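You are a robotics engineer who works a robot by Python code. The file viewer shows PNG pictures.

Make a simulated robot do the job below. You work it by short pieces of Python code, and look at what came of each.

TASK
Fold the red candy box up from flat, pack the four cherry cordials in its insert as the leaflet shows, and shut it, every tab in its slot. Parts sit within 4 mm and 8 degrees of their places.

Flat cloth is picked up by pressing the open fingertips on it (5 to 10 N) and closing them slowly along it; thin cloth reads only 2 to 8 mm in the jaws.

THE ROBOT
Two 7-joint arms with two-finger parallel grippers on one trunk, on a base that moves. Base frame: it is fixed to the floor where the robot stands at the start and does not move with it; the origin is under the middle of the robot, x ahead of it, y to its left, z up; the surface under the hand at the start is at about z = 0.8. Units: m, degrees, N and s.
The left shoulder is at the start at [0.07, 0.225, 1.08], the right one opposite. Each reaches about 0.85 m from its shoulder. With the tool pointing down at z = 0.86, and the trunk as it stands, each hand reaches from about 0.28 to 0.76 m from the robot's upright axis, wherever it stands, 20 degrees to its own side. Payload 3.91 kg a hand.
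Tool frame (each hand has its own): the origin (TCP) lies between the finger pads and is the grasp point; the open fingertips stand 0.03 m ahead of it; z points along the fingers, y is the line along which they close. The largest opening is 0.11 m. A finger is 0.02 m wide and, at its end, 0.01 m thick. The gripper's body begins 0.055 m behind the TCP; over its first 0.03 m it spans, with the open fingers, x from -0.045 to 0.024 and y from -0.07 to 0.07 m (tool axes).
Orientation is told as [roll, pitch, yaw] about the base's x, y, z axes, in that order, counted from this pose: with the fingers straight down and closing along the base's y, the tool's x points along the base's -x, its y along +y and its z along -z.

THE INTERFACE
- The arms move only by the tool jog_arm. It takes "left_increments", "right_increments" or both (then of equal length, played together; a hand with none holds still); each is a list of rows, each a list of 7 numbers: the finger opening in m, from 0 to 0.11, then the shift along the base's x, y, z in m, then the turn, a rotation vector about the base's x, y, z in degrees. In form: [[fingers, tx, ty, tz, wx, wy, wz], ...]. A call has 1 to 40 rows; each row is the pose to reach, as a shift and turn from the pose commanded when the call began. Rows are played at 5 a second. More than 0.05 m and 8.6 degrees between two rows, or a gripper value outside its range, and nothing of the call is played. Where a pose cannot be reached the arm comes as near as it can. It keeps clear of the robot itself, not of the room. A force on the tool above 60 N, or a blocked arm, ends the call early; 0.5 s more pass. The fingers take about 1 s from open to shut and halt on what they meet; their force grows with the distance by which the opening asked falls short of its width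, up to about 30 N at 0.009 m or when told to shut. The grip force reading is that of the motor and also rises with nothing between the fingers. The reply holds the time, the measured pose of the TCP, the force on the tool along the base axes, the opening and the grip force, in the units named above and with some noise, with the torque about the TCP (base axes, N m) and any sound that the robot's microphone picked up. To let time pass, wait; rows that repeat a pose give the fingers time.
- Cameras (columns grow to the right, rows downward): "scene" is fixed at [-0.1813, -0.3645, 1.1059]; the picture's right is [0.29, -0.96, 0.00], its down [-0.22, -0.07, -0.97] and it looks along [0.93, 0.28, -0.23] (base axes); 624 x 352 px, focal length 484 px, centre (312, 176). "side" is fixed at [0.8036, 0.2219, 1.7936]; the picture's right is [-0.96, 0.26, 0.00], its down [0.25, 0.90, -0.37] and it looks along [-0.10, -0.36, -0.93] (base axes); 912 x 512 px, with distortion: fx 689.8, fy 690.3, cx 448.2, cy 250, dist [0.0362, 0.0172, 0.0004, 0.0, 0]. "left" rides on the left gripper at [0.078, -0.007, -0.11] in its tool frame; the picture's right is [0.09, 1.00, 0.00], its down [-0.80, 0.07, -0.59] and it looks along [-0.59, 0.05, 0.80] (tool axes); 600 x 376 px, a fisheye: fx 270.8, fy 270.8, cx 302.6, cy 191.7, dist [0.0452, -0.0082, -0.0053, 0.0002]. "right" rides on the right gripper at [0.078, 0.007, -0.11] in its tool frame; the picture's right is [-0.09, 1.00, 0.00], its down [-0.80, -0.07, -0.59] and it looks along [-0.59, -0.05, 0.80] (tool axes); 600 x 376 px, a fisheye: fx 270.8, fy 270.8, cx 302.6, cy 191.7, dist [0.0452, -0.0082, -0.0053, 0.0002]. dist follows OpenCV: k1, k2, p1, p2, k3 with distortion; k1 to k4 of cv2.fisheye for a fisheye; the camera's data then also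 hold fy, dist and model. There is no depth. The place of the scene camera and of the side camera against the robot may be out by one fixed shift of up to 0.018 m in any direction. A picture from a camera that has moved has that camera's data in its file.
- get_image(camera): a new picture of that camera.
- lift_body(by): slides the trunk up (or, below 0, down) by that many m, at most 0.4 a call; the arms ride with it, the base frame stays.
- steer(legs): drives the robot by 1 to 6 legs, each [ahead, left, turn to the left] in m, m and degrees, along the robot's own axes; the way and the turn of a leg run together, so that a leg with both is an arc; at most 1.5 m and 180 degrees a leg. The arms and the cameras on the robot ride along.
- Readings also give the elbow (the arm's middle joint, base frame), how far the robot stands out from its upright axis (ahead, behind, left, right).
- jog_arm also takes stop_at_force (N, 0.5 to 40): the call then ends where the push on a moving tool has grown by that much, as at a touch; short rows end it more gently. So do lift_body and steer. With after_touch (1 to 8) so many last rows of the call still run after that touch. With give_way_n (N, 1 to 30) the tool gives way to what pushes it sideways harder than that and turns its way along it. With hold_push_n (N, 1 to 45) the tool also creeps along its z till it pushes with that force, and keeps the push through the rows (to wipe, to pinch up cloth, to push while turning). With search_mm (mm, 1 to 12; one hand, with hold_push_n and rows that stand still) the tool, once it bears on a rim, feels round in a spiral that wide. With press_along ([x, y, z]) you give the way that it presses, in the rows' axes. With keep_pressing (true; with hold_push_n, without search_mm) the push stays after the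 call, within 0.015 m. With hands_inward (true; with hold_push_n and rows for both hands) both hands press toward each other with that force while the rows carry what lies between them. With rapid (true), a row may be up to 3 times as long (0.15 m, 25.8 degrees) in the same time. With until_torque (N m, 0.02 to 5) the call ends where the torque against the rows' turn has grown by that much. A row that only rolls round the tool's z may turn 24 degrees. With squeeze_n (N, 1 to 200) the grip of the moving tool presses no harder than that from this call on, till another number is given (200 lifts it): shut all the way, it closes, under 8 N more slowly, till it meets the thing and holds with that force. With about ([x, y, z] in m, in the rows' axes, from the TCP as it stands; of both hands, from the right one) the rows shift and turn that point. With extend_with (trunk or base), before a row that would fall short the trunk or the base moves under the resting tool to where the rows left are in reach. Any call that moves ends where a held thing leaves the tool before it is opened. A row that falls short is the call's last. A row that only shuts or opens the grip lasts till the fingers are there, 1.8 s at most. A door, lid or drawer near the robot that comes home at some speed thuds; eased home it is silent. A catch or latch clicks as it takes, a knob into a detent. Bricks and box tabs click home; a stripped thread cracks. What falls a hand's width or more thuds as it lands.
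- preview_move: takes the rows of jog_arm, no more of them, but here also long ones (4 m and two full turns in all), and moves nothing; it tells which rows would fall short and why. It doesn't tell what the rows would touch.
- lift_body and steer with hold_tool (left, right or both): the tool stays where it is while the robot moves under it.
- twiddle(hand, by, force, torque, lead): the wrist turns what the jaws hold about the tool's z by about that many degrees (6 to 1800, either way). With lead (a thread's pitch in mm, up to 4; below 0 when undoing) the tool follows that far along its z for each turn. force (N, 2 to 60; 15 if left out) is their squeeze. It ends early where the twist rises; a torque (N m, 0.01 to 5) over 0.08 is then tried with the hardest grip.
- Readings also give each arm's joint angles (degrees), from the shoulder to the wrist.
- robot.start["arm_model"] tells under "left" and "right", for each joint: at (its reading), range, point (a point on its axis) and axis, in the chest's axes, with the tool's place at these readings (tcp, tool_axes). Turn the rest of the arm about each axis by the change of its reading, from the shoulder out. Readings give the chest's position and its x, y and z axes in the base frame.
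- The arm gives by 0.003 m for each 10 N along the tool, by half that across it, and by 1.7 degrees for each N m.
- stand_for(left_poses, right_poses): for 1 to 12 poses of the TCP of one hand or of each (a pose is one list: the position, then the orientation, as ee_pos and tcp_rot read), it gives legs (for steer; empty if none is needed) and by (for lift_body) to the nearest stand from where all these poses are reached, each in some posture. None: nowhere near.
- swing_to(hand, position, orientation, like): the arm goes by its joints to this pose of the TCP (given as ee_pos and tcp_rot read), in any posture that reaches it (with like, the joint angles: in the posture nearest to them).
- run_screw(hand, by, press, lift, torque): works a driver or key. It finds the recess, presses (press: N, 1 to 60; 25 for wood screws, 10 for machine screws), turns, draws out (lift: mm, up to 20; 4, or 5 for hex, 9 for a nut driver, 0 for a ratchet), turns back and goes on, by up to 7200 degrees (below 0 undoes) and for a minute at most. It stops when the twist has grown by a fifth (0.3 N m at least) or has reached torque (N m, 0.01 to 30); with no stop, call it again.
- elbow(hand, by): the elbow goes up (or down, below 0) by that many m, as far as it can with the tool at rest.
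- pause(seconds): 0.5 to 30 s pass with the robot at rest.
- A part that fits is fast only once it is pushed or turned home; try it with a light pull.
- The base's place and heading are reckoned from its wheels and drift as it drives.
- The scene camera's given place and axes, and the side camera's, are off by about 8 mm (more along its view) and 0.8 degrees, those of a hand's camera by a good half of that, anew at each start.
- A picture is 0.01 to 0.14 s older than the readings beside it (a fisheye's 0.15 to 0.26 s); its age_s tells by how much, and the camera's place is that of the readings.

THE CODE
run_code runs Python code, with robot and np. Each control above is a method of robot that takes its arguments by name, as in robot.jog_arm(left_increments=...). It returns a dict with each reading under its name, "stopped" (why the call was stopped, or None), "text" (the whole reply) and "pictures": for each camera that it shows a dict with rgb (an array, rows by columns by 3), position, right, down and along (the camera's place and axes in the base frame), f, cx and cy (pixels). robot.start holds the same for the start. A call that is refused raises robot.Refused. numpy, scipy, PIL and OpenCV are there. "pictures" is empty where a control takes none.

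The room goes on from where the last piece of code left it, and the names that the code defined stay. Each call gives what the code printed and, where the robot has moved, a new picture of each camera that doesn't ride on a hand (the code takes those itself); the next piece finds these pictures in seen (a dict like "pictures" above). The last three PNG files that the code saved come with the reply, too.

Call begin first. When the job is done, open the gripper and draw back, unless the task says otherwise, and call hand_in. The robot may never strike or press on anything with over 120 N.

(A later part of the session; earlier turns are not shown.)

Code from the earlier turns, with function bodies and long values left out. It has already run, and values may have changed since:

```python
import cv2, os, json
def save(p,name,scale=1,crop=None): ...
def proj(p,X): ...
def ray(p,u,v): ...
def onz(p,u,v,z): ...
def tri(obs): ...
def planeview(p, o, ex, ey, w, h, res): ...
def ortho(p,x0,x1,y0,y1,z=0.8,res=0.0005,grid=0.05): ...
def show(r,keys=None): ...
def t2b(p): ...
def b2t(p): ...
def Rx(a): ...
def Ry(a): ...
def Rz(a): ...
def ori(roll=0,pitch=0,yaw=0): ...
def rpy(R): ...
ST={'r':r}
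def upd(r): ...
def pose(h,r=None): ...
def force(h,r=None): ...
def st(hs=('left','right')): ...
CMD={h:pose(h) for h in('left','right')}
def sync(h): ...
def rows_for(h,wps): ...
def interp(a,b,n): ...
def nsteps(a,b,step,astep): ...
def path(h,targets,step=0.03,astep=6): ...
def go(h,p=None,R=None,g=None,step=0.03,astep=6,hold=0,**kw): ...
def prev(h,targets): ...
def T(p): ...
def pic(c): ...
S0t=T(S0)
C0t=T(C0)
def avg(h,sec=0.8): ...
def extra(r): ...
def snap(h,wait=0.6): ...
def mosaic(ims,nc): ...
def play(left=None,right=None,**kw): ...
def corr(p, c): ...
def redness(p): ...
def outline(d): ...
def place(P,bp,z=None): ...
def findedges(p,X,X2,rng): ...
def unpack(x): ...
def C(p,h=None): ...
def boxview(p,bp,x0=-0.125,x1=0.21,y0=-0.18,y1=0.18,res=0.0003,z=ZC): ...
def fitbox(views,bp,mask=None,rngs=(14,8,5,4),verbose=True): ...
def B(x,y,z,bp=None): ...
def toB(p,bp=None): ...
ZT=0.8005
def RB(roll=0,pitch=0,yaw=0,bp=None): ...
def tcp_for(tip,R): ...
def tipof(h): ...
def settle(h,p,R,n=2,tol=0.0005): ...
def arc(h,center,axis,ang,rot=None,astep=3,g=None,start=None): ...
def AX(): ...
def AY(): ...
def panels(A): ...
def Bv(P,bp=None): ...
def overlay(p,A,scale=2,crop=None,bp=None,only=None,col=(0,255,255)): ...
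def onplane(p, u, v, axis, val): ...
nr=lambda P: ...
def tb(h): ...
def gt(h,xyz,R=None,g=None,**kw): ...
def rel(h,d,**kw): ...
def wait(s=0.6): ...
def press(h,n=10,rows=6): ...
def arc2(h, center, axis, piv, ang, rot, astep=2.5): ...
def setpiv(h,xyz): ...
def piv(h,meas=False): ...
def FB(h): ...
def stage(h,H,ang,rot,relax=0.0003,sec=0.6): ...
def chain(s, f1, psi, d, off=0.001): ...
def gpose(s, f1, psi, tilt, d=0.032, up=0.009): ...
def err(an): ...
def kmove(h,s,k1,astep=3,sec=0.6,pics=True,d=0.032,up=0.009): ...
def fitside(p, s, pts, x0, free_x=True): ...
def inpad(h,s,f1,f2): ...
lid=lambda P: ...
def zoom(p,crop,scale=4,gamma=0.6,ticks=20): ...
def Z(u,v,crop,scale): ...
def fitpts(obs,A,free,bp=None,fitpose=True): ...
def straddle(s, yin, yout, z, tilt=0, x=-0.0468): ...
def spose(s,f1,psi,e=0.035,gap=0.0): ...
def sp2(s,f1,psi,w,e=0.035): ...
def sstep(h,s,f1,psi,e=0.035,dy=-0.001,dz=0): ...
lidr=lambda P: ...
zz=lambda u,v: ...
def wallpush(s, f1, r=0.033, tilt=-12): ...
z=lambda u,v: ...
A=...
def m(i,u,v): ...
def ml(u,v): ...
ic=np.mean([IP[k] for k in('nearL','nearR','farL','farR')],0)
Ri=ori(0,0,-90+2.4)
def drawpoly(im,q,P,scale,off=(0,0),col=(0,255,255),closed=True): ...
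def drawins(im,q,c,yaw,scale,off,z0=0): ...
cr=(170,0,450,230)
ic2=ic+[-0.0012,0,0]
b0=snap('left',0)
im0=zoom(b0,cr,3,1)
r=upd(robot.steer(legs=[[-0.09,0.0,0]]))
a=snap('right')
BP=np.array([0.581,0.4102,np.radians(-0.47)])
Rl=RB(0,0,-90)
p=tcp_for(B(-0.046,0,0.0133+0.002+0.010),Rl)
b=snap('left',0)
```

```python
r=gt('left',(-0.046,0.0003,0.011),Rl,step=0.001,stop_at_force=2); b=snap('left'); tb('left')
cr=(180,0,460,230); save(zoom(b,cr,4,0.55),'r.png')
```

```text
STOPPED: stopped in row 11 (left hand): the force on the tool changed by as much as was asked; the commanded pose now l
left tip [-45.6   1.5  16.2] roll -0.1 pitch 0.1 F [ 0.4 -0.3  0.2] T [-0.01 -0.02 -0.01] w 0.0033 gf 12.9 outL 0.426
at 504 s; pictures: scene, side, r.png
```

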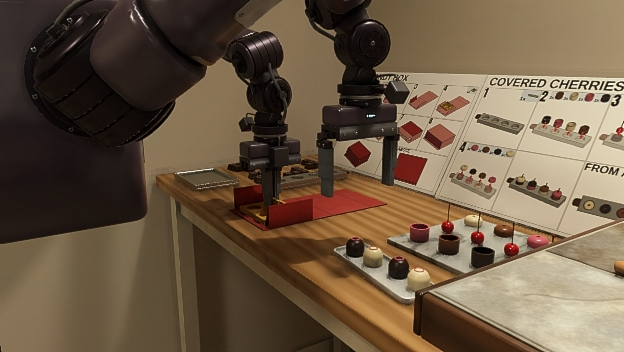

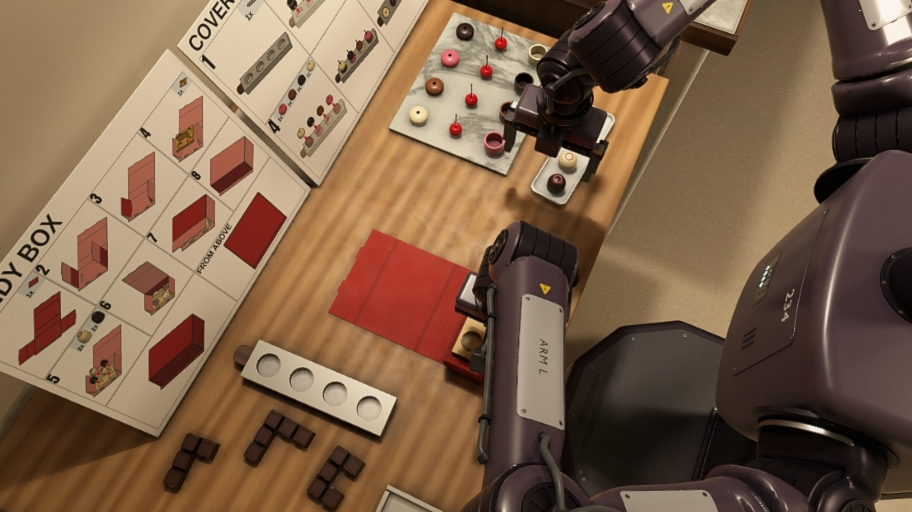

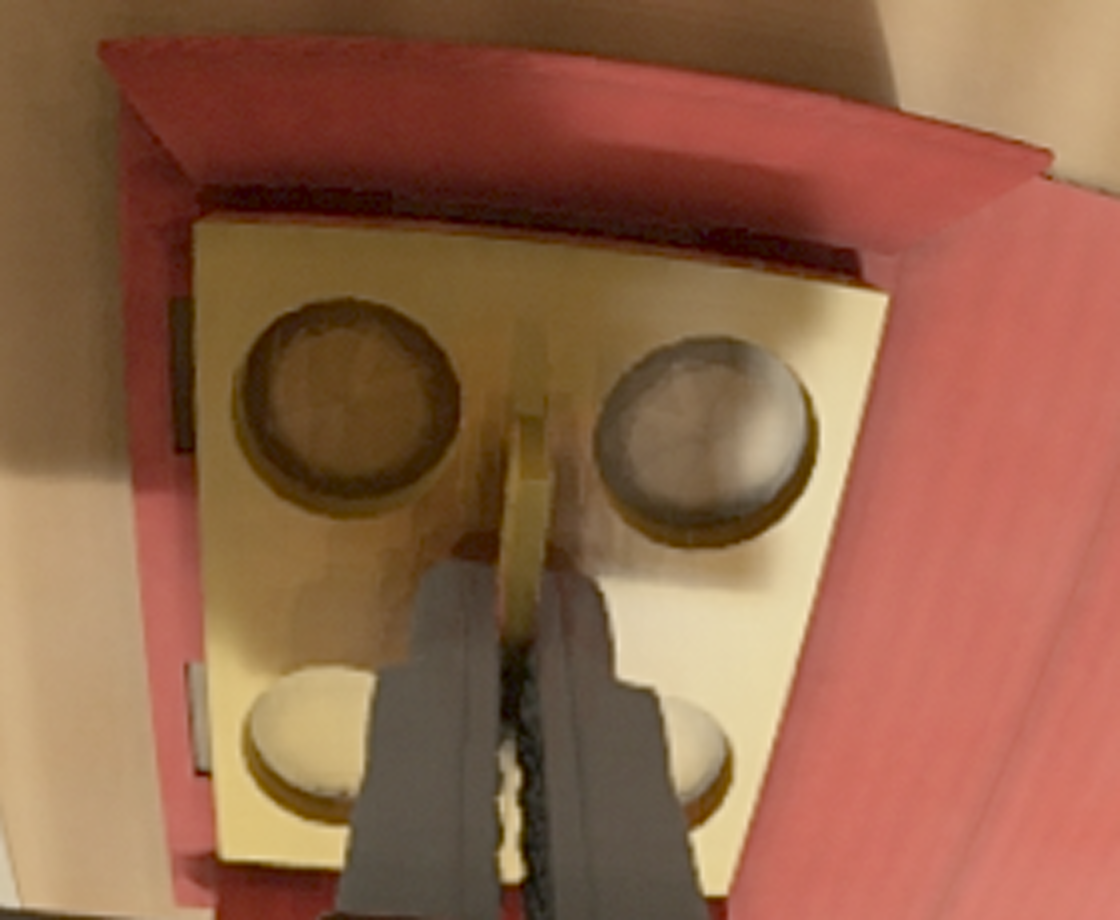

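```python
z=lambda u,v:Z(u,v,cr,4)
for nm,pts,zz_ in(('insert',[(195,224),(888,296),(218,860)],0.010),('slots',[(168,297),(175,452),(187,663),(197,773),(174,905)],0.002),('crease',[(903,258)],0.002),('feet',[(200,186),(895,254)],0.004)):
    print(nm,[np.round(onplane(b,*z(*q),2,zz_),1).tolist() for q in pts])
```

```text
insert [[-90.3, 54.0, 10.0], [-0.4, 53.9, 10.0], [-91.3, -52.5, 10.0]]
slots [[-96.3, 42.4, 2.0], [-96.0, 19.2, 2.0], [-96.1, -17.2, 2.0], [-95.9, -39.7, 2.0], [-103.2, -72.8, 2.0]]
crease [[3.6, 58.4, 2.0]]
feet [[-91.2, 58.3, 4.0], [1.6, 58.9, 4.0]]
at 504 s; pictures: none, as the robot has not moved
```

```python
sync('left'); rel('left',(0,0,0.002),step=0.001); rel('left',(0.0016,0,0),step=0.001,hold=2); wait(); tb('left')
rel('left',(0,0,-0.005),step=0.0007,stop_at_force=2); wait(); tb('left')
go('left',g=0.02,hold=5); b0=snap('left'); rel('left',(0,0,0.07),step=0.012); go('left',g=0.08,hold=4); b=snap('left'); tb('left')
cr=(180,0,460,230); save(zoom(b,cr,4,0.55),'r.png')
```

```text
left tip [-44.7  -0.2  19.7] roll 0.0 pitch 0.1 F [ 0.7 -0.3 -0.4] T [-0.01  0.01 -0.03] w 0.0033 gf 13.1 outL 0.425
STOPPED: stopped in row 7 (left hand): the force on the tool changed by as much as was asked; the commanded pose now li
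left tip [-45.4   0.7  17. ] roll 0.0 pitch 0.1 F [ 0.8  0.  -0.1] T [-0.02 -0.02  0.  ] w 0.0033 gf 13.3 outL 0.425
left tip [-45.5  -0.4  86.5] roll 0.1 pitch -0.1 F [-0.4 -0.1 -0.5] T [0.01 0.02 0.01] w 0.0801 gf 0.1 outL 0.43
at 515 s; pictures: scene, side, r.png
```

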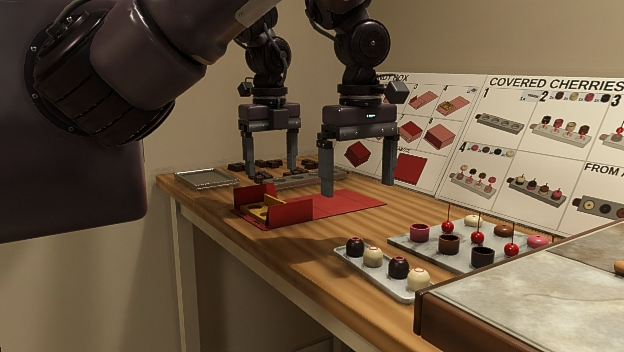

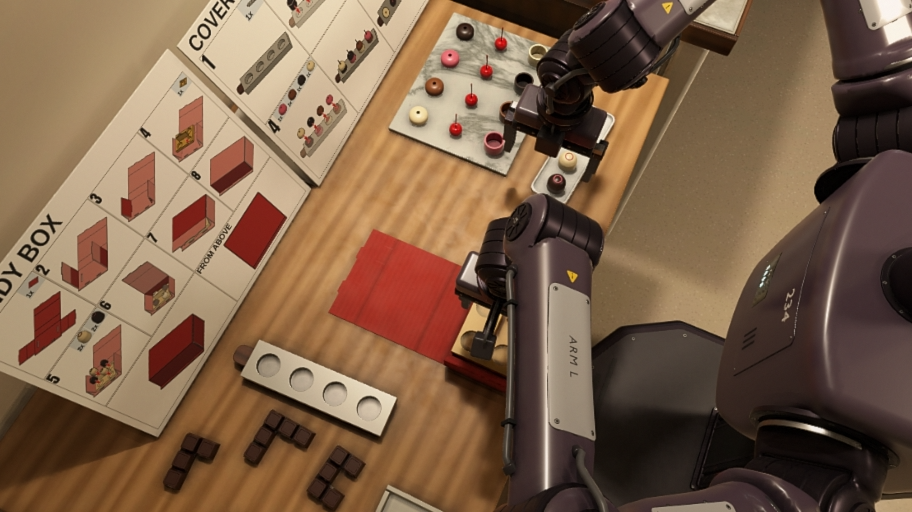

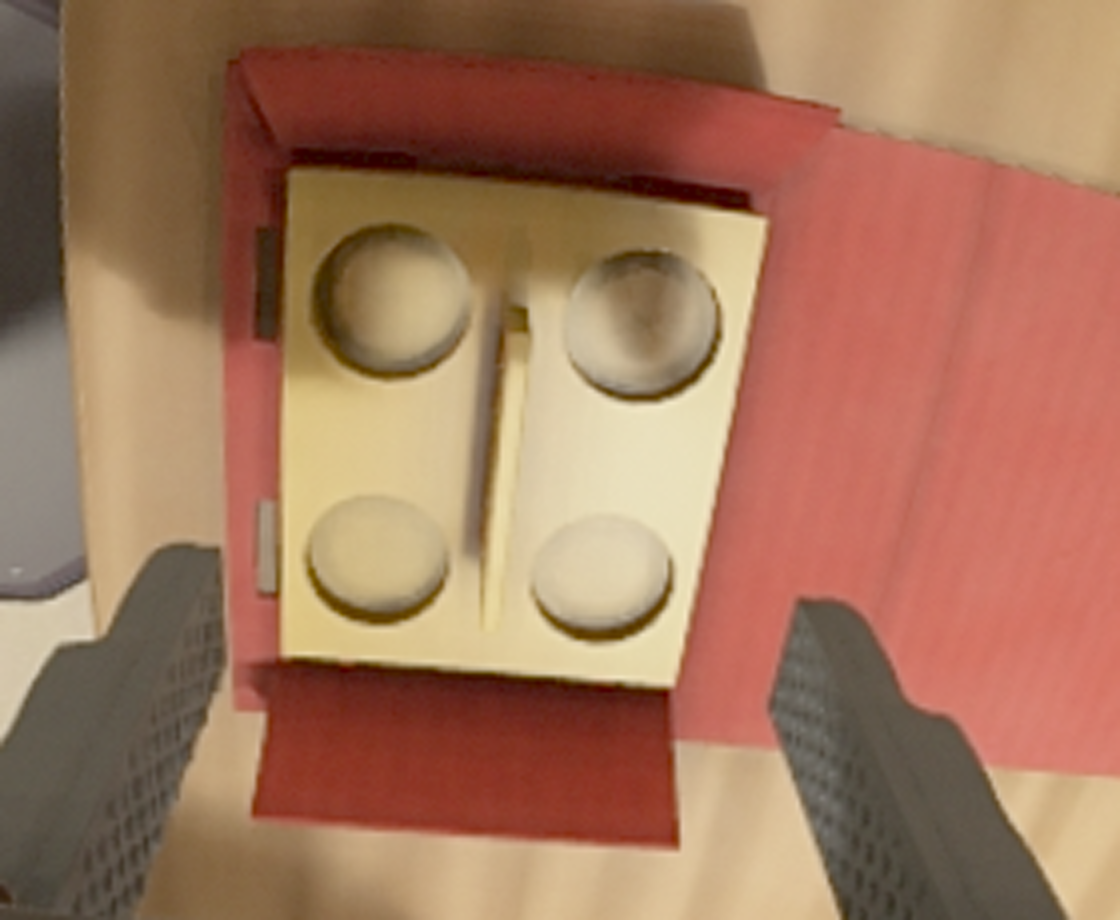

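```python
print('counter corner',tri([(C0t,416,293),(S0t,733,37)]))
sync('left'); sync('right')
play(left=path('left',[(CMD['left'][0]+[0,0,0.04],None),([0.62,0.52,1.02],ori(0,0,-90),0.11)]))
r=upd(robot.steer(legs=[[0.0,0.06,0]])); extra(r); print(b2t(r['robot x, y, heading'][:2]+[0]),r['stands out']); sync('left'); sync('right')
VC=[]
for p,o in[([0.54,0.04,0.96],(0,0,90)),([0.50,0.08,0.92],(0,0,20)),([0.56,0.08,0.94],(0,0,170))]:
    go('right',p,ori(*o)); VC.append(snap('right')); st('right')
save(mosaic([zoom(q,(100,0,500,230),2,0.8) for q in VC],2),'r.png')
```

```text
counter corner (array([ 0.36777996, -0.13457522,  0.91688901]), [array([-2.1,  0.8]), array([-0.5, -1.1])])
[0.11707053 0.3718472  0.        ] [0.572, 0.265, 0.438, 0.451]
right p [0.5407 0.0405 0.959 ] rpy [-0.1 -0.3 89.9] F [0.6 0.  0.2] T [-0.01  0.    0.05] w 0.1095 gf 0.1 elb [ 0.28 -0.1   1.23] q [154, 57, -142, 112, -84, 30, 42]
right p [0.5021 0.0807 0.9199] rpy [ 0.   0.3 20.1] F [-0.3 -0.5 -0.3] T [-0.02 -0.01 -0.01] w 0.1095 gf 0.1 elb [ 0.28 -0.11  1.21] q [148, 62, -136, 125, -83, 24, 124]
right p [0.5611 0.0805 0.9411] rpy [  0.   -0.2 169.9] F [ 0.3  0.5 -0.1] T [ 0.07  0.01 -0.03] w 0.1095 gf 0.1 elb [ 0.31 -0.07  1.25] q [148, 49, -141, 112, -75, 31, -30]
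at 531 s; pictures: scene, side, r.png
```

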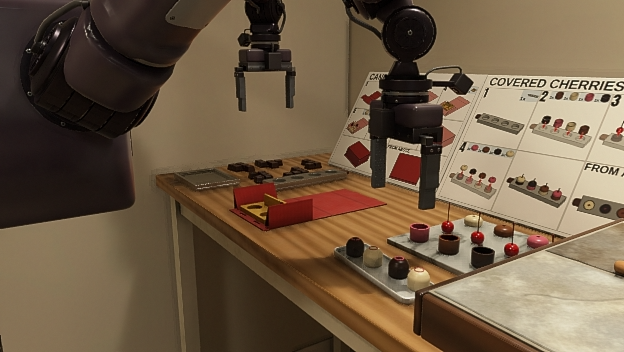

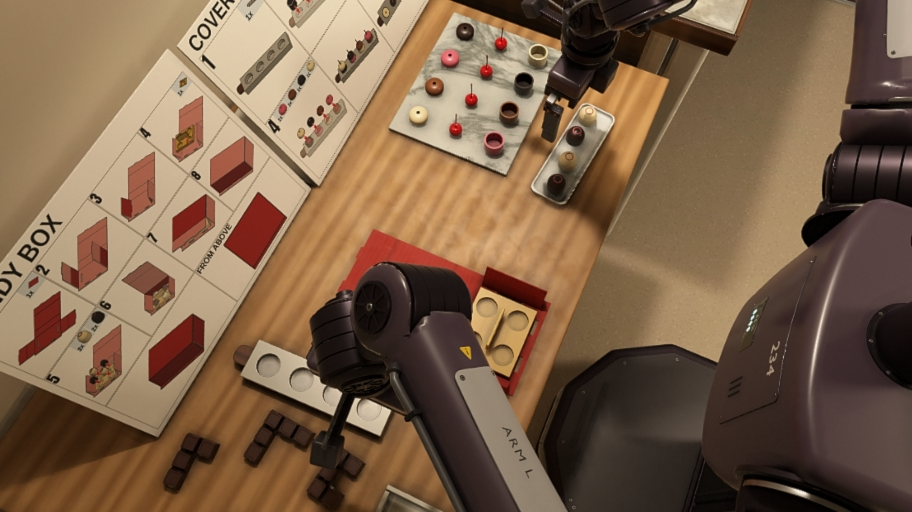

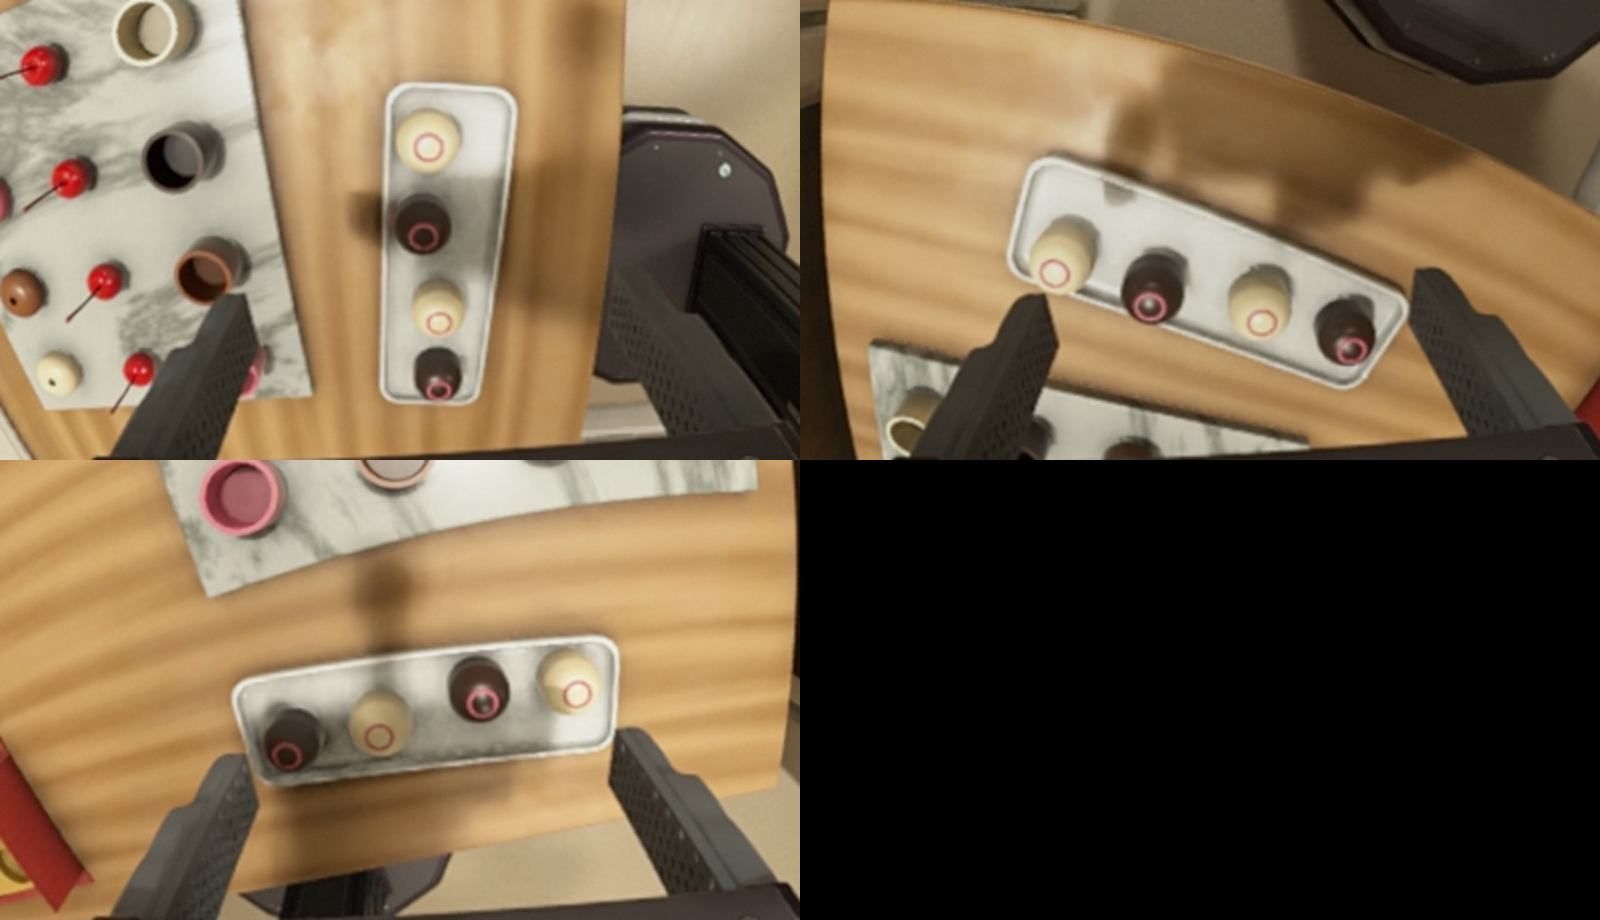

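```python
def m(i,u,v): return (C(VC[i]),(u-800*(i%2)+.5)/2-.5+100,(v-460*(i//2)+.5)/2-.5)
cp={'w2':[m(0,428,147),m(1,1054,274),m(2,577,694)],'d2':[m(0,422,236),m(1,1150,306),m(2,482,703)],'w1':[m(0,439,322),m(1,1261,322),m(2,379,737)],'d1':[m(0,439,389),m(1,1352,349),m(2,286,755)],
'rimA':[m(0,391,89),m(1,1011,272),m(2,613,640)],'rimB':[m(0,513,93),m(1,1038,160),m(2,611,746)]}
CP={}
for k,o in cp.items():
    X,e=tri(o); CP[k]=X; print(k,np.round(X,4),np.abs(e).max())
print(np.linalg.norm(onz(*m(2,349,724),0.815)-onz(*m(2,411,722),0.815)), np.linalg.norm(onz(*m(0,396,141),0.815)-onz(*m(0,460,141),0.815)))
Rp=ori(0,0,87); c=CP['d1']; p=np.array([c[0],c[1],ZT+0.045+0.03])
go('right',p+[0,0,0.03],Rp,0.046); go('right',p,Rp,step=0.015); settle('right',p,Rp); a=snap('right',0); st('right')
save(zoom(a,(200,0,440,230),4,0.7),'r.png')
```

```text
w2 [0.5377 0.0159 0.8304] 1.4
d2 [0.543  0.0587 0.8302] 1.4
w1 [0.538  0.1073 0.83  ] 1.3
d1 [0.5403 0.1526 0.8289] 1.2
rimA [ 0.5523 -0.0091  0.8098] 0.9
rimB [ 0.4961 -0.0034  0.8104] 1.1
0.02981424419153176 0.02994720860331001
right p [0.5415 0.1529 0.8749] rpy [-0.2  0.1 86.6] F [-0.7 -1.2  0.3] T [-0.01  0.01 -0.03] w 0.046 gf 0.0 elb [ 0.36 -0.06  1.22] q [133, 46, -130, 120, -70, 20, 70]
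at 538 s; pictures: scene, side, r.png
```

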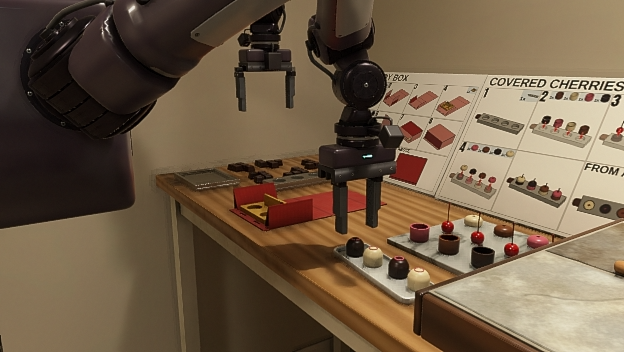

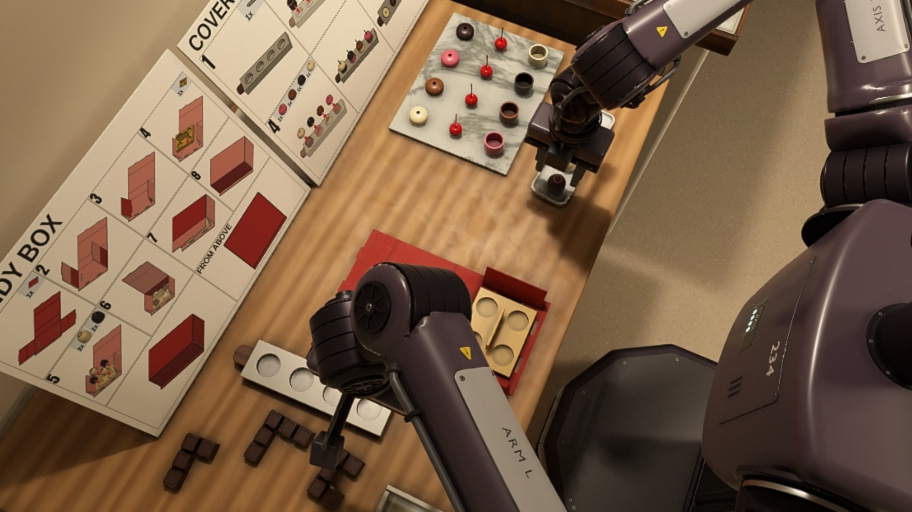

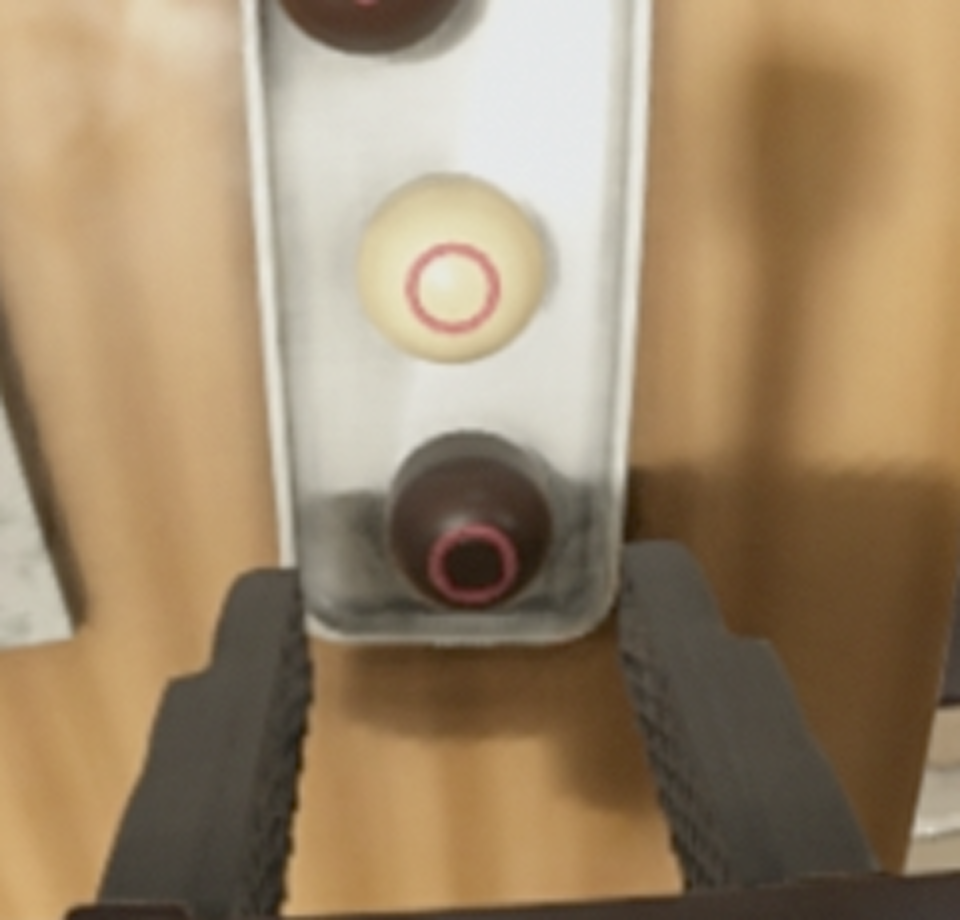

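```python
def ringxy(a,guess,z=0.8298):
    q=C(a); im=planeview(q,[guess[0]+.012,guess[1]+.012,z],[0,-1,0],[-1,0,0],.024,.024,.0002).astype(float)
    f=im[...,0]-im[...,1]; yy,xx=np.mgrid[-45:46,-45:46]; rr=np.hypot(xx,yy)*.0002
    k=np.exp(-((rr-.0056)/.0008)**2); k-=np.exp(-((rr-.0056)/.002)**2)*k.sum()/np.exp(-((rr-.0056)/.002)**2).sum()
    s=cv2.filter2D(f,-1,k)[35:85,35:85]; i,j=np.unravel_index(s.argmax(),s.shape)
    return np.array([guess[0]+.012-(i+35)*.0002,guess[1]+.012-(j+35)*.0002])
def pick(name,hover=True):
    c=CP[name]; p=np.array([c[0],c[1],ZT+0.045+0.03])
    if hover:
        go('right',p+[0,0,0.04],Rp,0.046); go('right',p,Rp,step=0.015); settle('right',p,Rp)
    a=snap('right',0.3); xy=ringxy(a,c); print('ring',np.round(xy,4),np.round((xy-c[:2])*1000,1))
    p=np.array([xy[0],xy[1],ZT+0.0115+0.03])
    r=go('right',p+[0,0,0.004],Rp,0.042,step=0.005,stop_at_force=3); settle('right',p+[0,0,0.004],Rp,n=1)
    r=go('right',p,Rp,step=0.001,stop_at_force=2.5); wait(); st('right')
    go('right',g=0.015,hold=8,squeeze_n=5); a0=snap('right',0.8); st('right'); zg=tipof('right')[2]-ZT
    rel('right',(0,0,0.012),step=0.003); rel('right',(0,0,0.06),step=0.012); a1=snap('right'); st('right')
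    return zg,np.hstack([zoom(a0,(240,60,400,230),3,0.7),zoom(a1,(240,60,400,230),3,0.7)])
zg,im=pick('d1',False); save(im,'r.png')
```

```text
Traceback (most recent call last):
  File "code71", line 19, in <module>
    zg,im=pick('d1',False); save(im,'r.png')
          ~~~~^^^^^^^^^^^^
  File "code71", line 12, in pick
    a=snap('right',0.3); xy=ringxy(a,c); print('ring',np.round(xy,4),np.round((xy-c[:2])*1000,1))
  File "code9", line 7, in snap
    if wait: upd(robot.pause(seconds=wait))
                 ~~~~~~~~~~~^^^^^^^^^^^^^^
Refused: 0.3 is not a number from 0.5 to 30
at 538 s; pictures: none, as the robot has not moved
```

```python
def snap(h,wait=0.6):
    if wait: upd(robot.pause(seconds=max(0.5,wait)))
    p=pic(h); p['hand']=h; p['tcp'],p['Rt']=pose(h); p['w']=ST['r'][h+'_grip_width']; return p
zg,im=pick('d1',False); save(im,'r.png'); print(zg)
```

```text
ring [0.5399 0.153 ] [-0.4  0.4]
right p [0.5399 0.1532 0.8424] rpy [-0.1  0.1 87.2] F [ 0.4  0.8 -0.5] T [-0.   -0.01 -0.02] w 0.0419 gf 0.0 elb [ 0.37 -0.06  1.21] q [128, 46, -131, 120, -67, 16, 70]
right p [0.5386 0.1531 0.8412] rpy [ 0.2 -0.2 87.1] F [ 0.6 -0.2  2. ] T [-0.   -0.04  0.  ] w 0.0278 gf 5.9 elb [ 0.37 -0.06  1.2 ] q [128, 47, -131, 120, -67, 16, 70]
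right p [0.5379 0.1533 0.9142] rpy [ 0.1 -0.2 87.1] F [ 0.7  0.7 -0.2] T [0.01 0.02 0.02] w 0.0278 gf 5.2 elb [ 0.34 -0.06  1.23] q [136, 48, -126, 119, -76, 26, 68]
0.010700365539418999
at 551 s; pictures: scene, side, r.png
```

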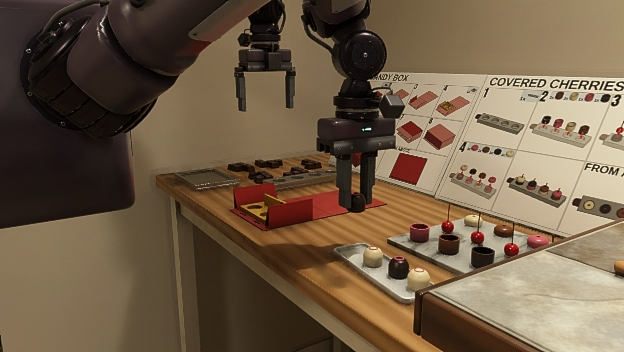

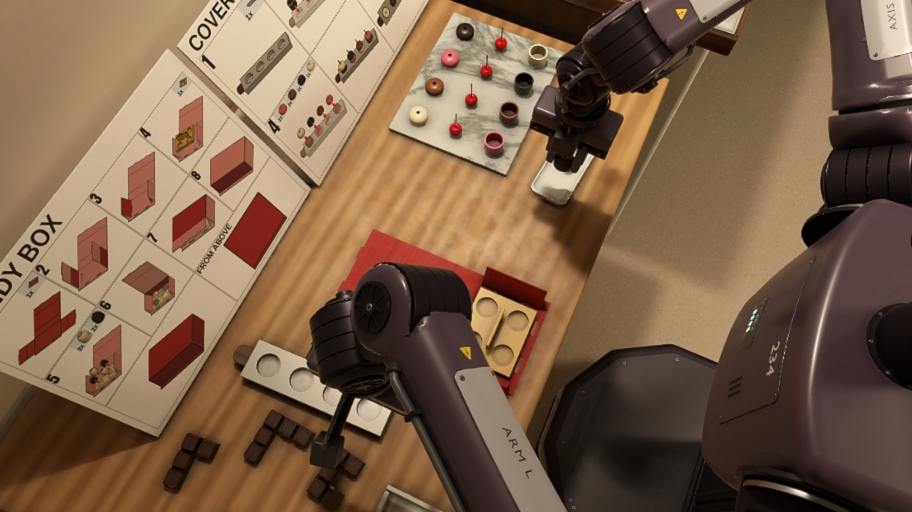

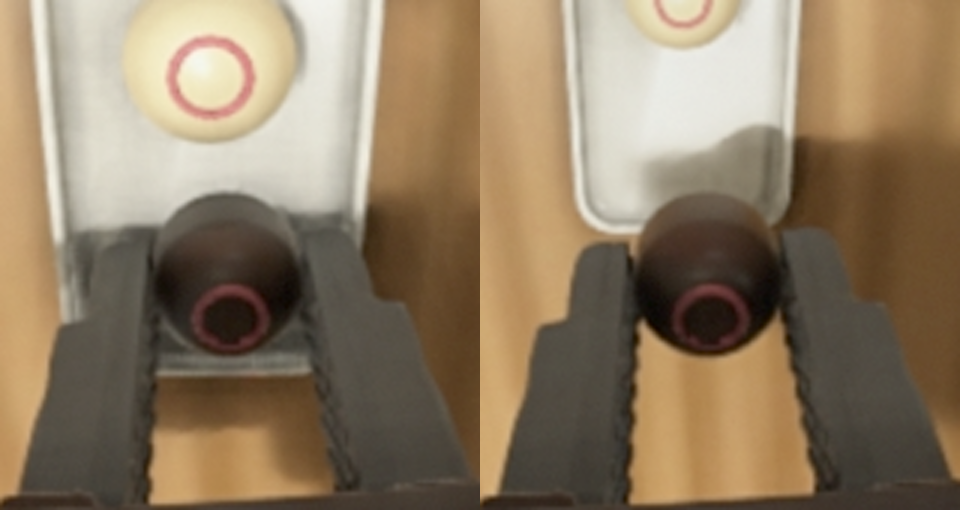

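```python
Rq=RB(0,0,180)
tgt=tcp_for(B(-0.085,0.028,0.075),Rq)
prev('right',[([0.52,0.30,0.92],ori(0,0,140)),(tgt,Rq),(tcp_for(B(-0.071,0.028,0.012),Rq),Rq),(tcp_for(B(-0.022,0.028,0.012),Rq),Rq)])
r=play(right=path('right',[([0.52,0.30,0.92],ori(0,0,150)),(tgt,Rq)],step=0.02,astep=5)); a=snap('right'); tb('right')
save(boxview(C(a),BP,-0.11,0.02,-0.08,0.08,0.00018,z=ZT+0.0105),'r.png')
```

```text
preview: every row is in reach
right tip [-84.9  28.7  75.9] roll 0.1 pitch 0.3 F [ 0.3 -0.4 -0.1] T [-0.   -0.01  0.  ] w 0.0278 gf 5.8 outL 0.439
at 557 s; pictures: scene, side, r.png
```

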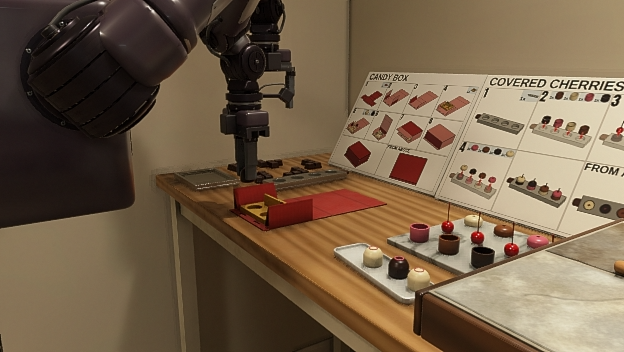

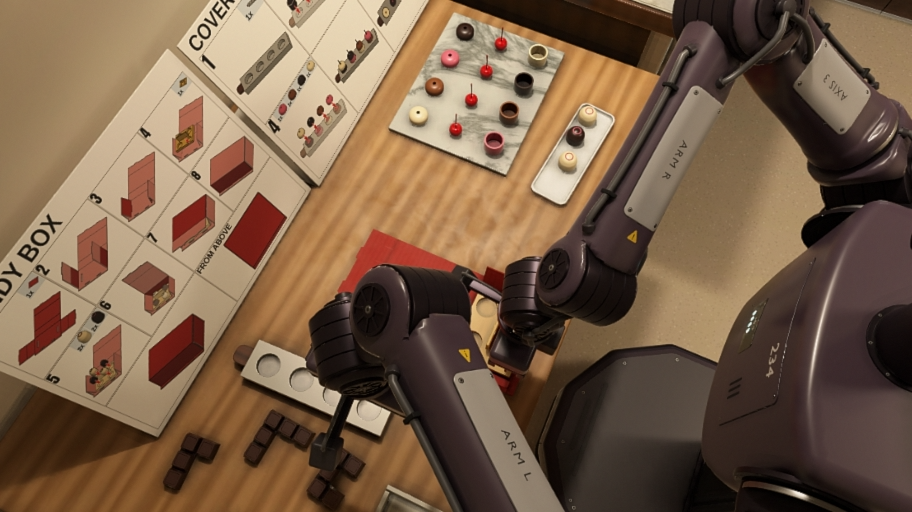

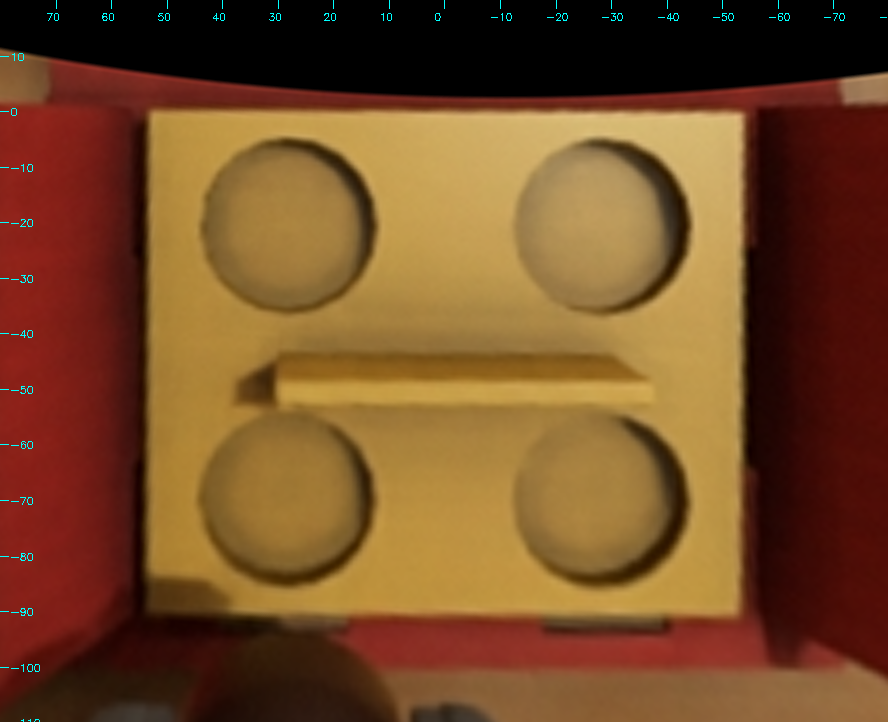

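```python
WELL={'BL':(-0.0205,0.028),'BR':(-0.0207,-0.0284),'FL':(-0.0696,0.0283),'FR':(-0.0698,-0.0282)}
def putin(wl,zg):
    a=snap('right'); t=tipof('right'); xy=ringxy(a,t,t[2]+0.8298-(ZT+zg)); off=toB(np.r_[xy,0])-toB(t); print('in-hand offset',np.round(off[:2]*1000,1))
    x,y=WELL[wl][0]-off[0],WELL[wl][1]-off[1]
    gt('right',(x,y,0.06),Rq,step=0.012); p=tcp_for(B(x,y,zg+0.012),Rq)
    r=go('right',p,Rq,step=0.004,stop_at_force=2.5); settle('right',p,Rq,n=3); tb('right'); a0=snap('right',0)
    r=gt('right',(x,y,zg-0.002),Rq,step=0.001,stop_at_force=2); a1=snap('right'); tb('right'); print('target',round(x*1000,1),round(y*1000,1),'depth vs tray',round((toB(tipof('right'))[2]-zg)*1000,1))
    return np.hstack([zoom(a0,(230,50,410,230),3,0.6),zoom(a1,(230,50,410,230),3,0.6)])
save(putin('FL',zg),'r.png')
```

```text
in-hand offset [ 2.2 -1. ]
right tip [-72.3  30.1  22.9] roll -0.1 pitch -0.2 F [ 0.6  0.2 -0.9] T [-0.02  0.02 -0.02] w 0.0278 gf 5.6 outL 0.439
STOPPED: stopped in row 13 (right hand): the force on the tool changed by as much as was asked; the commanded pose now 
right tip [-72.6  29.3  12.8] roll -0.1 pitch -0.2 F [ 0.5  0.2 -0.4] T [ 0.02  0.04 -0.01] w 0.0278 gf 6.3 outL 0.439
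target -71.8 29.3 depth vs tray 2.1
at 567 s; pictures: scene, side, r.png
```

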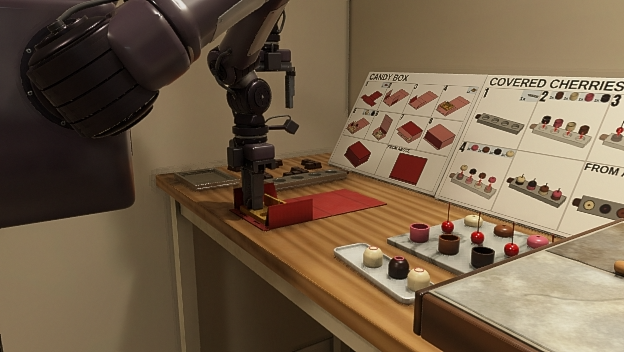

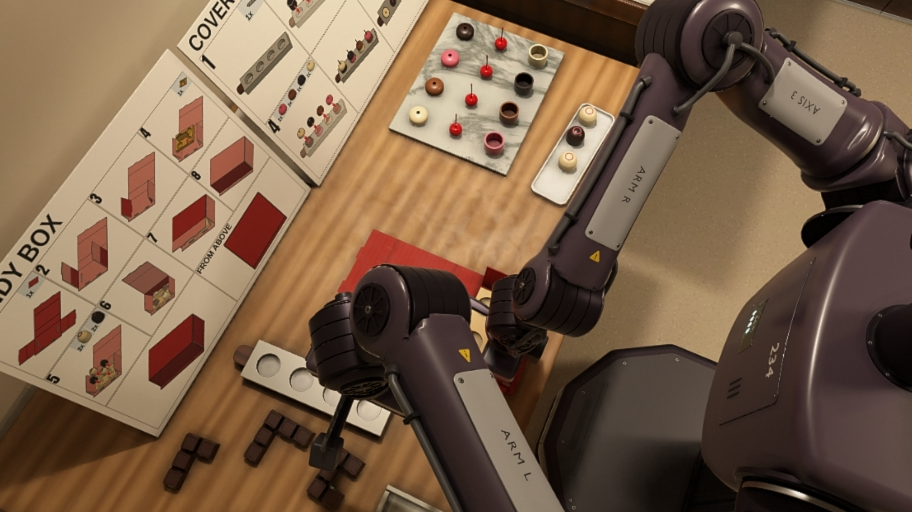

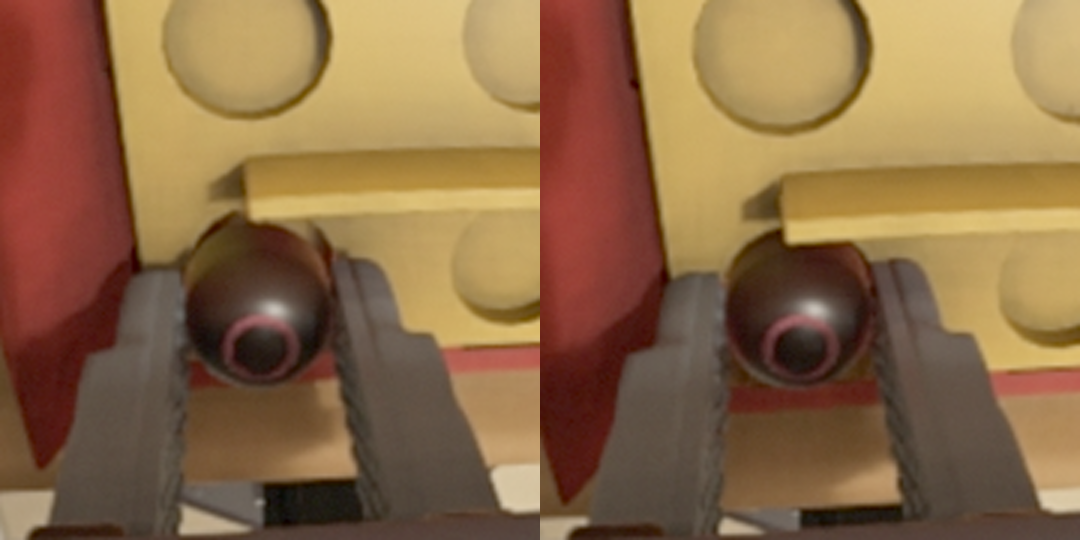

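```python
def letgo():
    go('right',g=0.036,hold=5); wait(); rel('right',(0,0,0.03),step=0.005); gt('right',(-0.075,0.0,0.085),Rq,step=0.015); a=snap('right')
    return boxview(C(a),BP,-0.11,0.02,-0.08,0.08,0.00025,z=ZT+0.0105)
def totray(): play(right=path('right',[([0.52,0.30,0.92],ori(0,0,140),0.046)],step=0.03))
def tobox(): return play(right=path('right',[([0.53,0.28,0.92],ori(0,0,150)),(tcp_for(B(-0.06,0.0,0.08),Rq),Rq)],step=0.02,astep=5))
im0=letgo(); totray(); zg,im=pick('w1'); tobox(); save(im0,'a.png'); save(im,'r.png')
```

```text
ring [0.5378 0.1093] [-0.2  2. ]
right p [0.5384 0.111  0.8399] rpy [-0.  -0.2 87.1] F [-0.6  1.   1.8] T [ 0.01 -0.02  0.03] w 0.0426 gf 0.0 elb [ 0.34 -0.09  1.19] q [129, 54, -133, 119, -71, 14, 62]
right p [0.5385 0.1112 0.84  ] rpy [-0.2 -0.1 86.9] F [-0.2  0.5  0.5] T [-0.01  0.02  0.  ] w 0.0282 gf 4.5 elb [ 0.34 -0.09  1.19] q [129, 54, -133, 119, -71, 14, 62]
right p [0.5379 0.1105 0.9115] rpy [-0.2 -0.1 86.9] F [ 0.6  0.1 -0.6] T [-0.01  0.01  0.03] w 0.0282 gf 5.2 elb [ 0.32 -0.09  1.21] q [138, 54, -129, 119, -79, 24, 60]
at 599 s; pictures: scene, side, a.png, r.png
```

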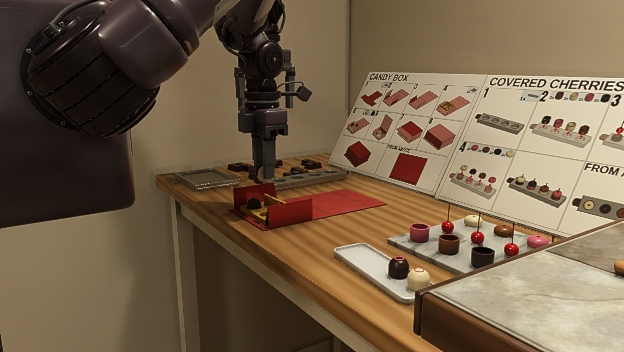

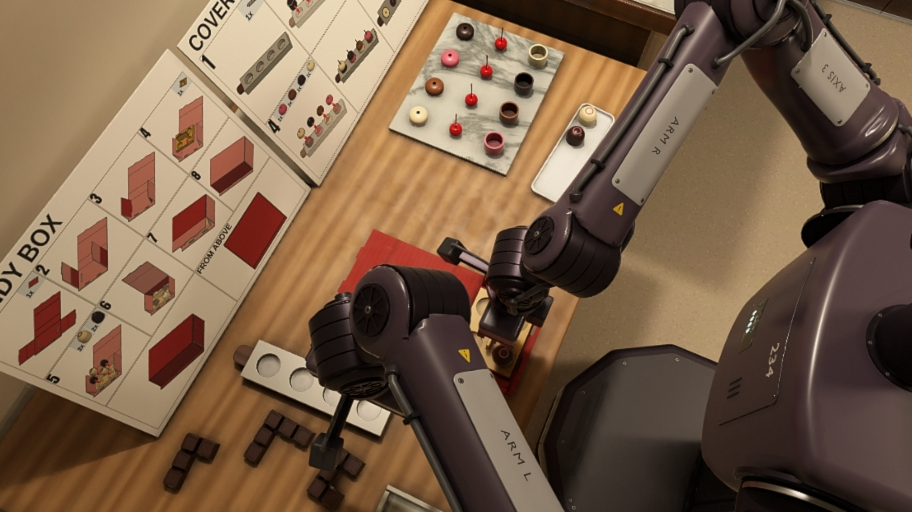

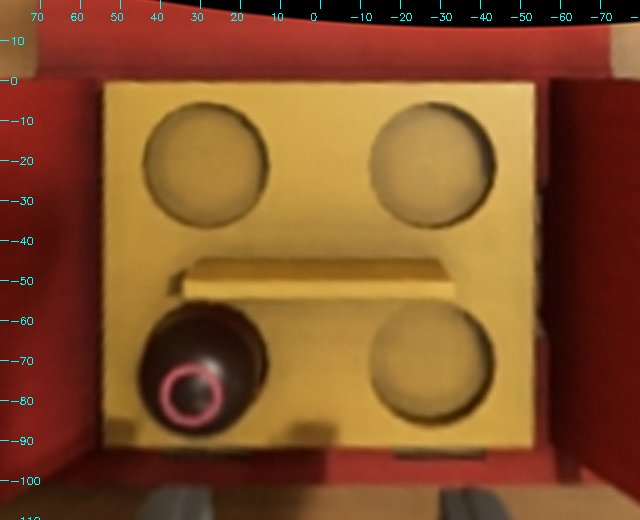

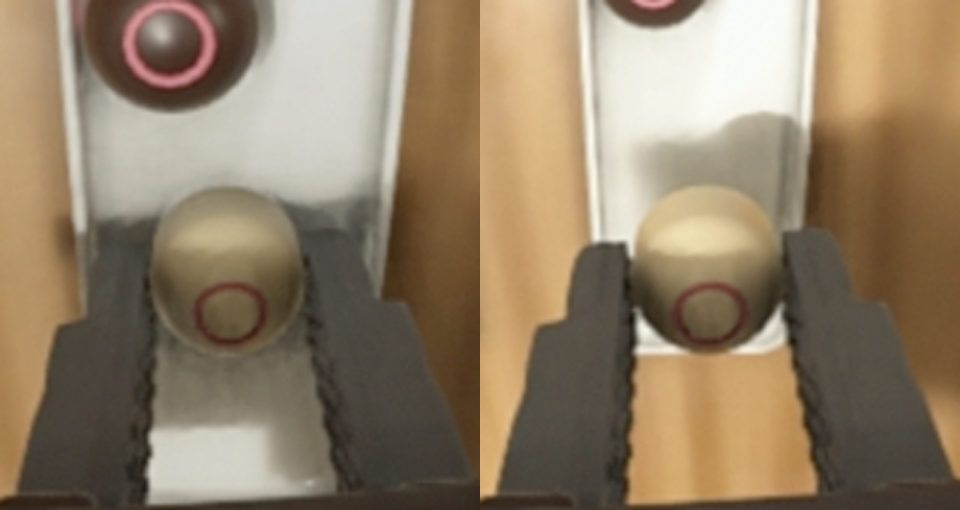

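```python
print(zg); WELL.update(BL=(-0.021,0.0283),BR=(-0.0211,-0.0282),FR=(-0.070,-0.0281))
save(putin('BL',zg),'r.png')
```

```text
0.009500228462589244
in-hand offset [1.4 0. ]
right tip [-22.8  29.8  20.4] roll 0.2 pitch 0.1 F [-0.6  0.   0.5] T [-0.05 -0.02  0.  ] w 0.0282 gf 5.2 outL 0.439
STOPPED: stopped in row 6 (right hand): the force on the tool changed by as much as was asked; the commanded pose now l
right tip [-21.5  27.2  17.7] roll 0.2 pitch 0.1 F [-0.1 -1.6  0.2] T [-0.01 -0.03 -0.04] w 0.0282 gf 4.5 outL 0.439
target -22.4 28.3 depth vs tray 8.2
at 609 s; pictures: scene, side, r.png
```

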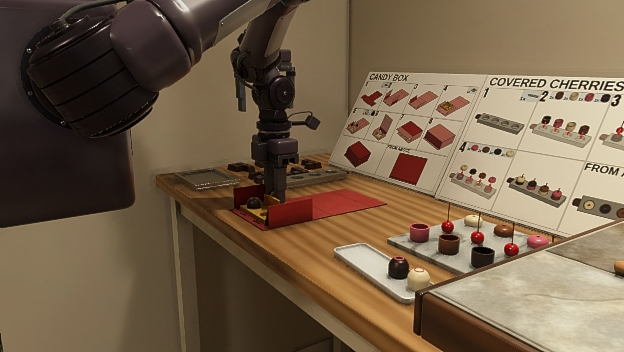

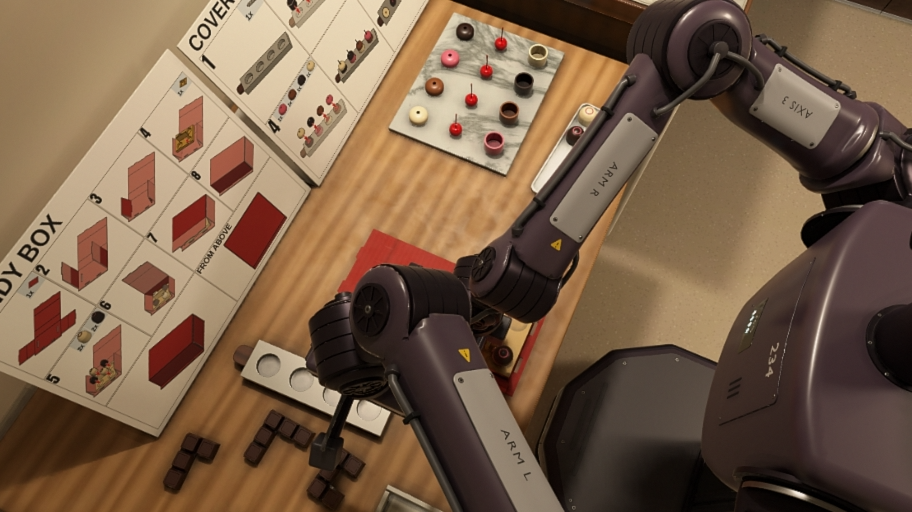

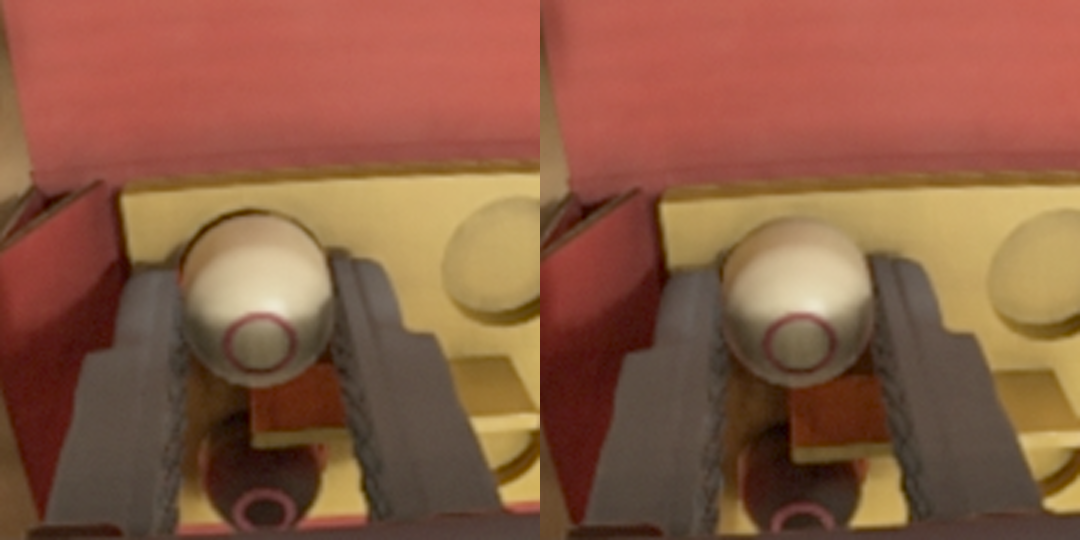

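```python
def retry(x,y,zg):
    sync('right'); rel('right',(0,0,0.003),step=0.002); p=tcp_for(B(x,y,zg+0.0105),Rq); go('right',p,Rq,step=0.001,hold=1); wait(); tb('right')
    r=gt('right',(x,y,zg-0.002),Rq,step=0.001,stop_at_force=2); a1=snap('right'); tb('right'); d=toB(tipof('right'))[2]-zg; print('depth vs tray',round(d*1000,1))
    return d,zoom(a1,(230,50,410,230),3,0.6)
d,im=retry(-0.0233,0.0288,zg); save(im,'r.png')
```

```text
right tip [-23.4  29.6  19.8] roll -0.3 pitch -0.4 F [-0.6  0.4 -0.5] T [-0.01  0.02 -0.01] w 0.0282 gf 4.4 outL 0.439
STOPPED: stopped in row 11 (right hand): the force on the tool changed by as much as was asked; the commanded pose now 
right tip [-22.5  31.   13.1] roll -0.3 pitch -0.4 F [-0.   0.4 -0.6] T [-0.   -0.01 -0.05] w 0.0282 gf 4.5 outL 0.439
depth vs tray 3.6
at 615 s; pictures: scene, side, r.png
```

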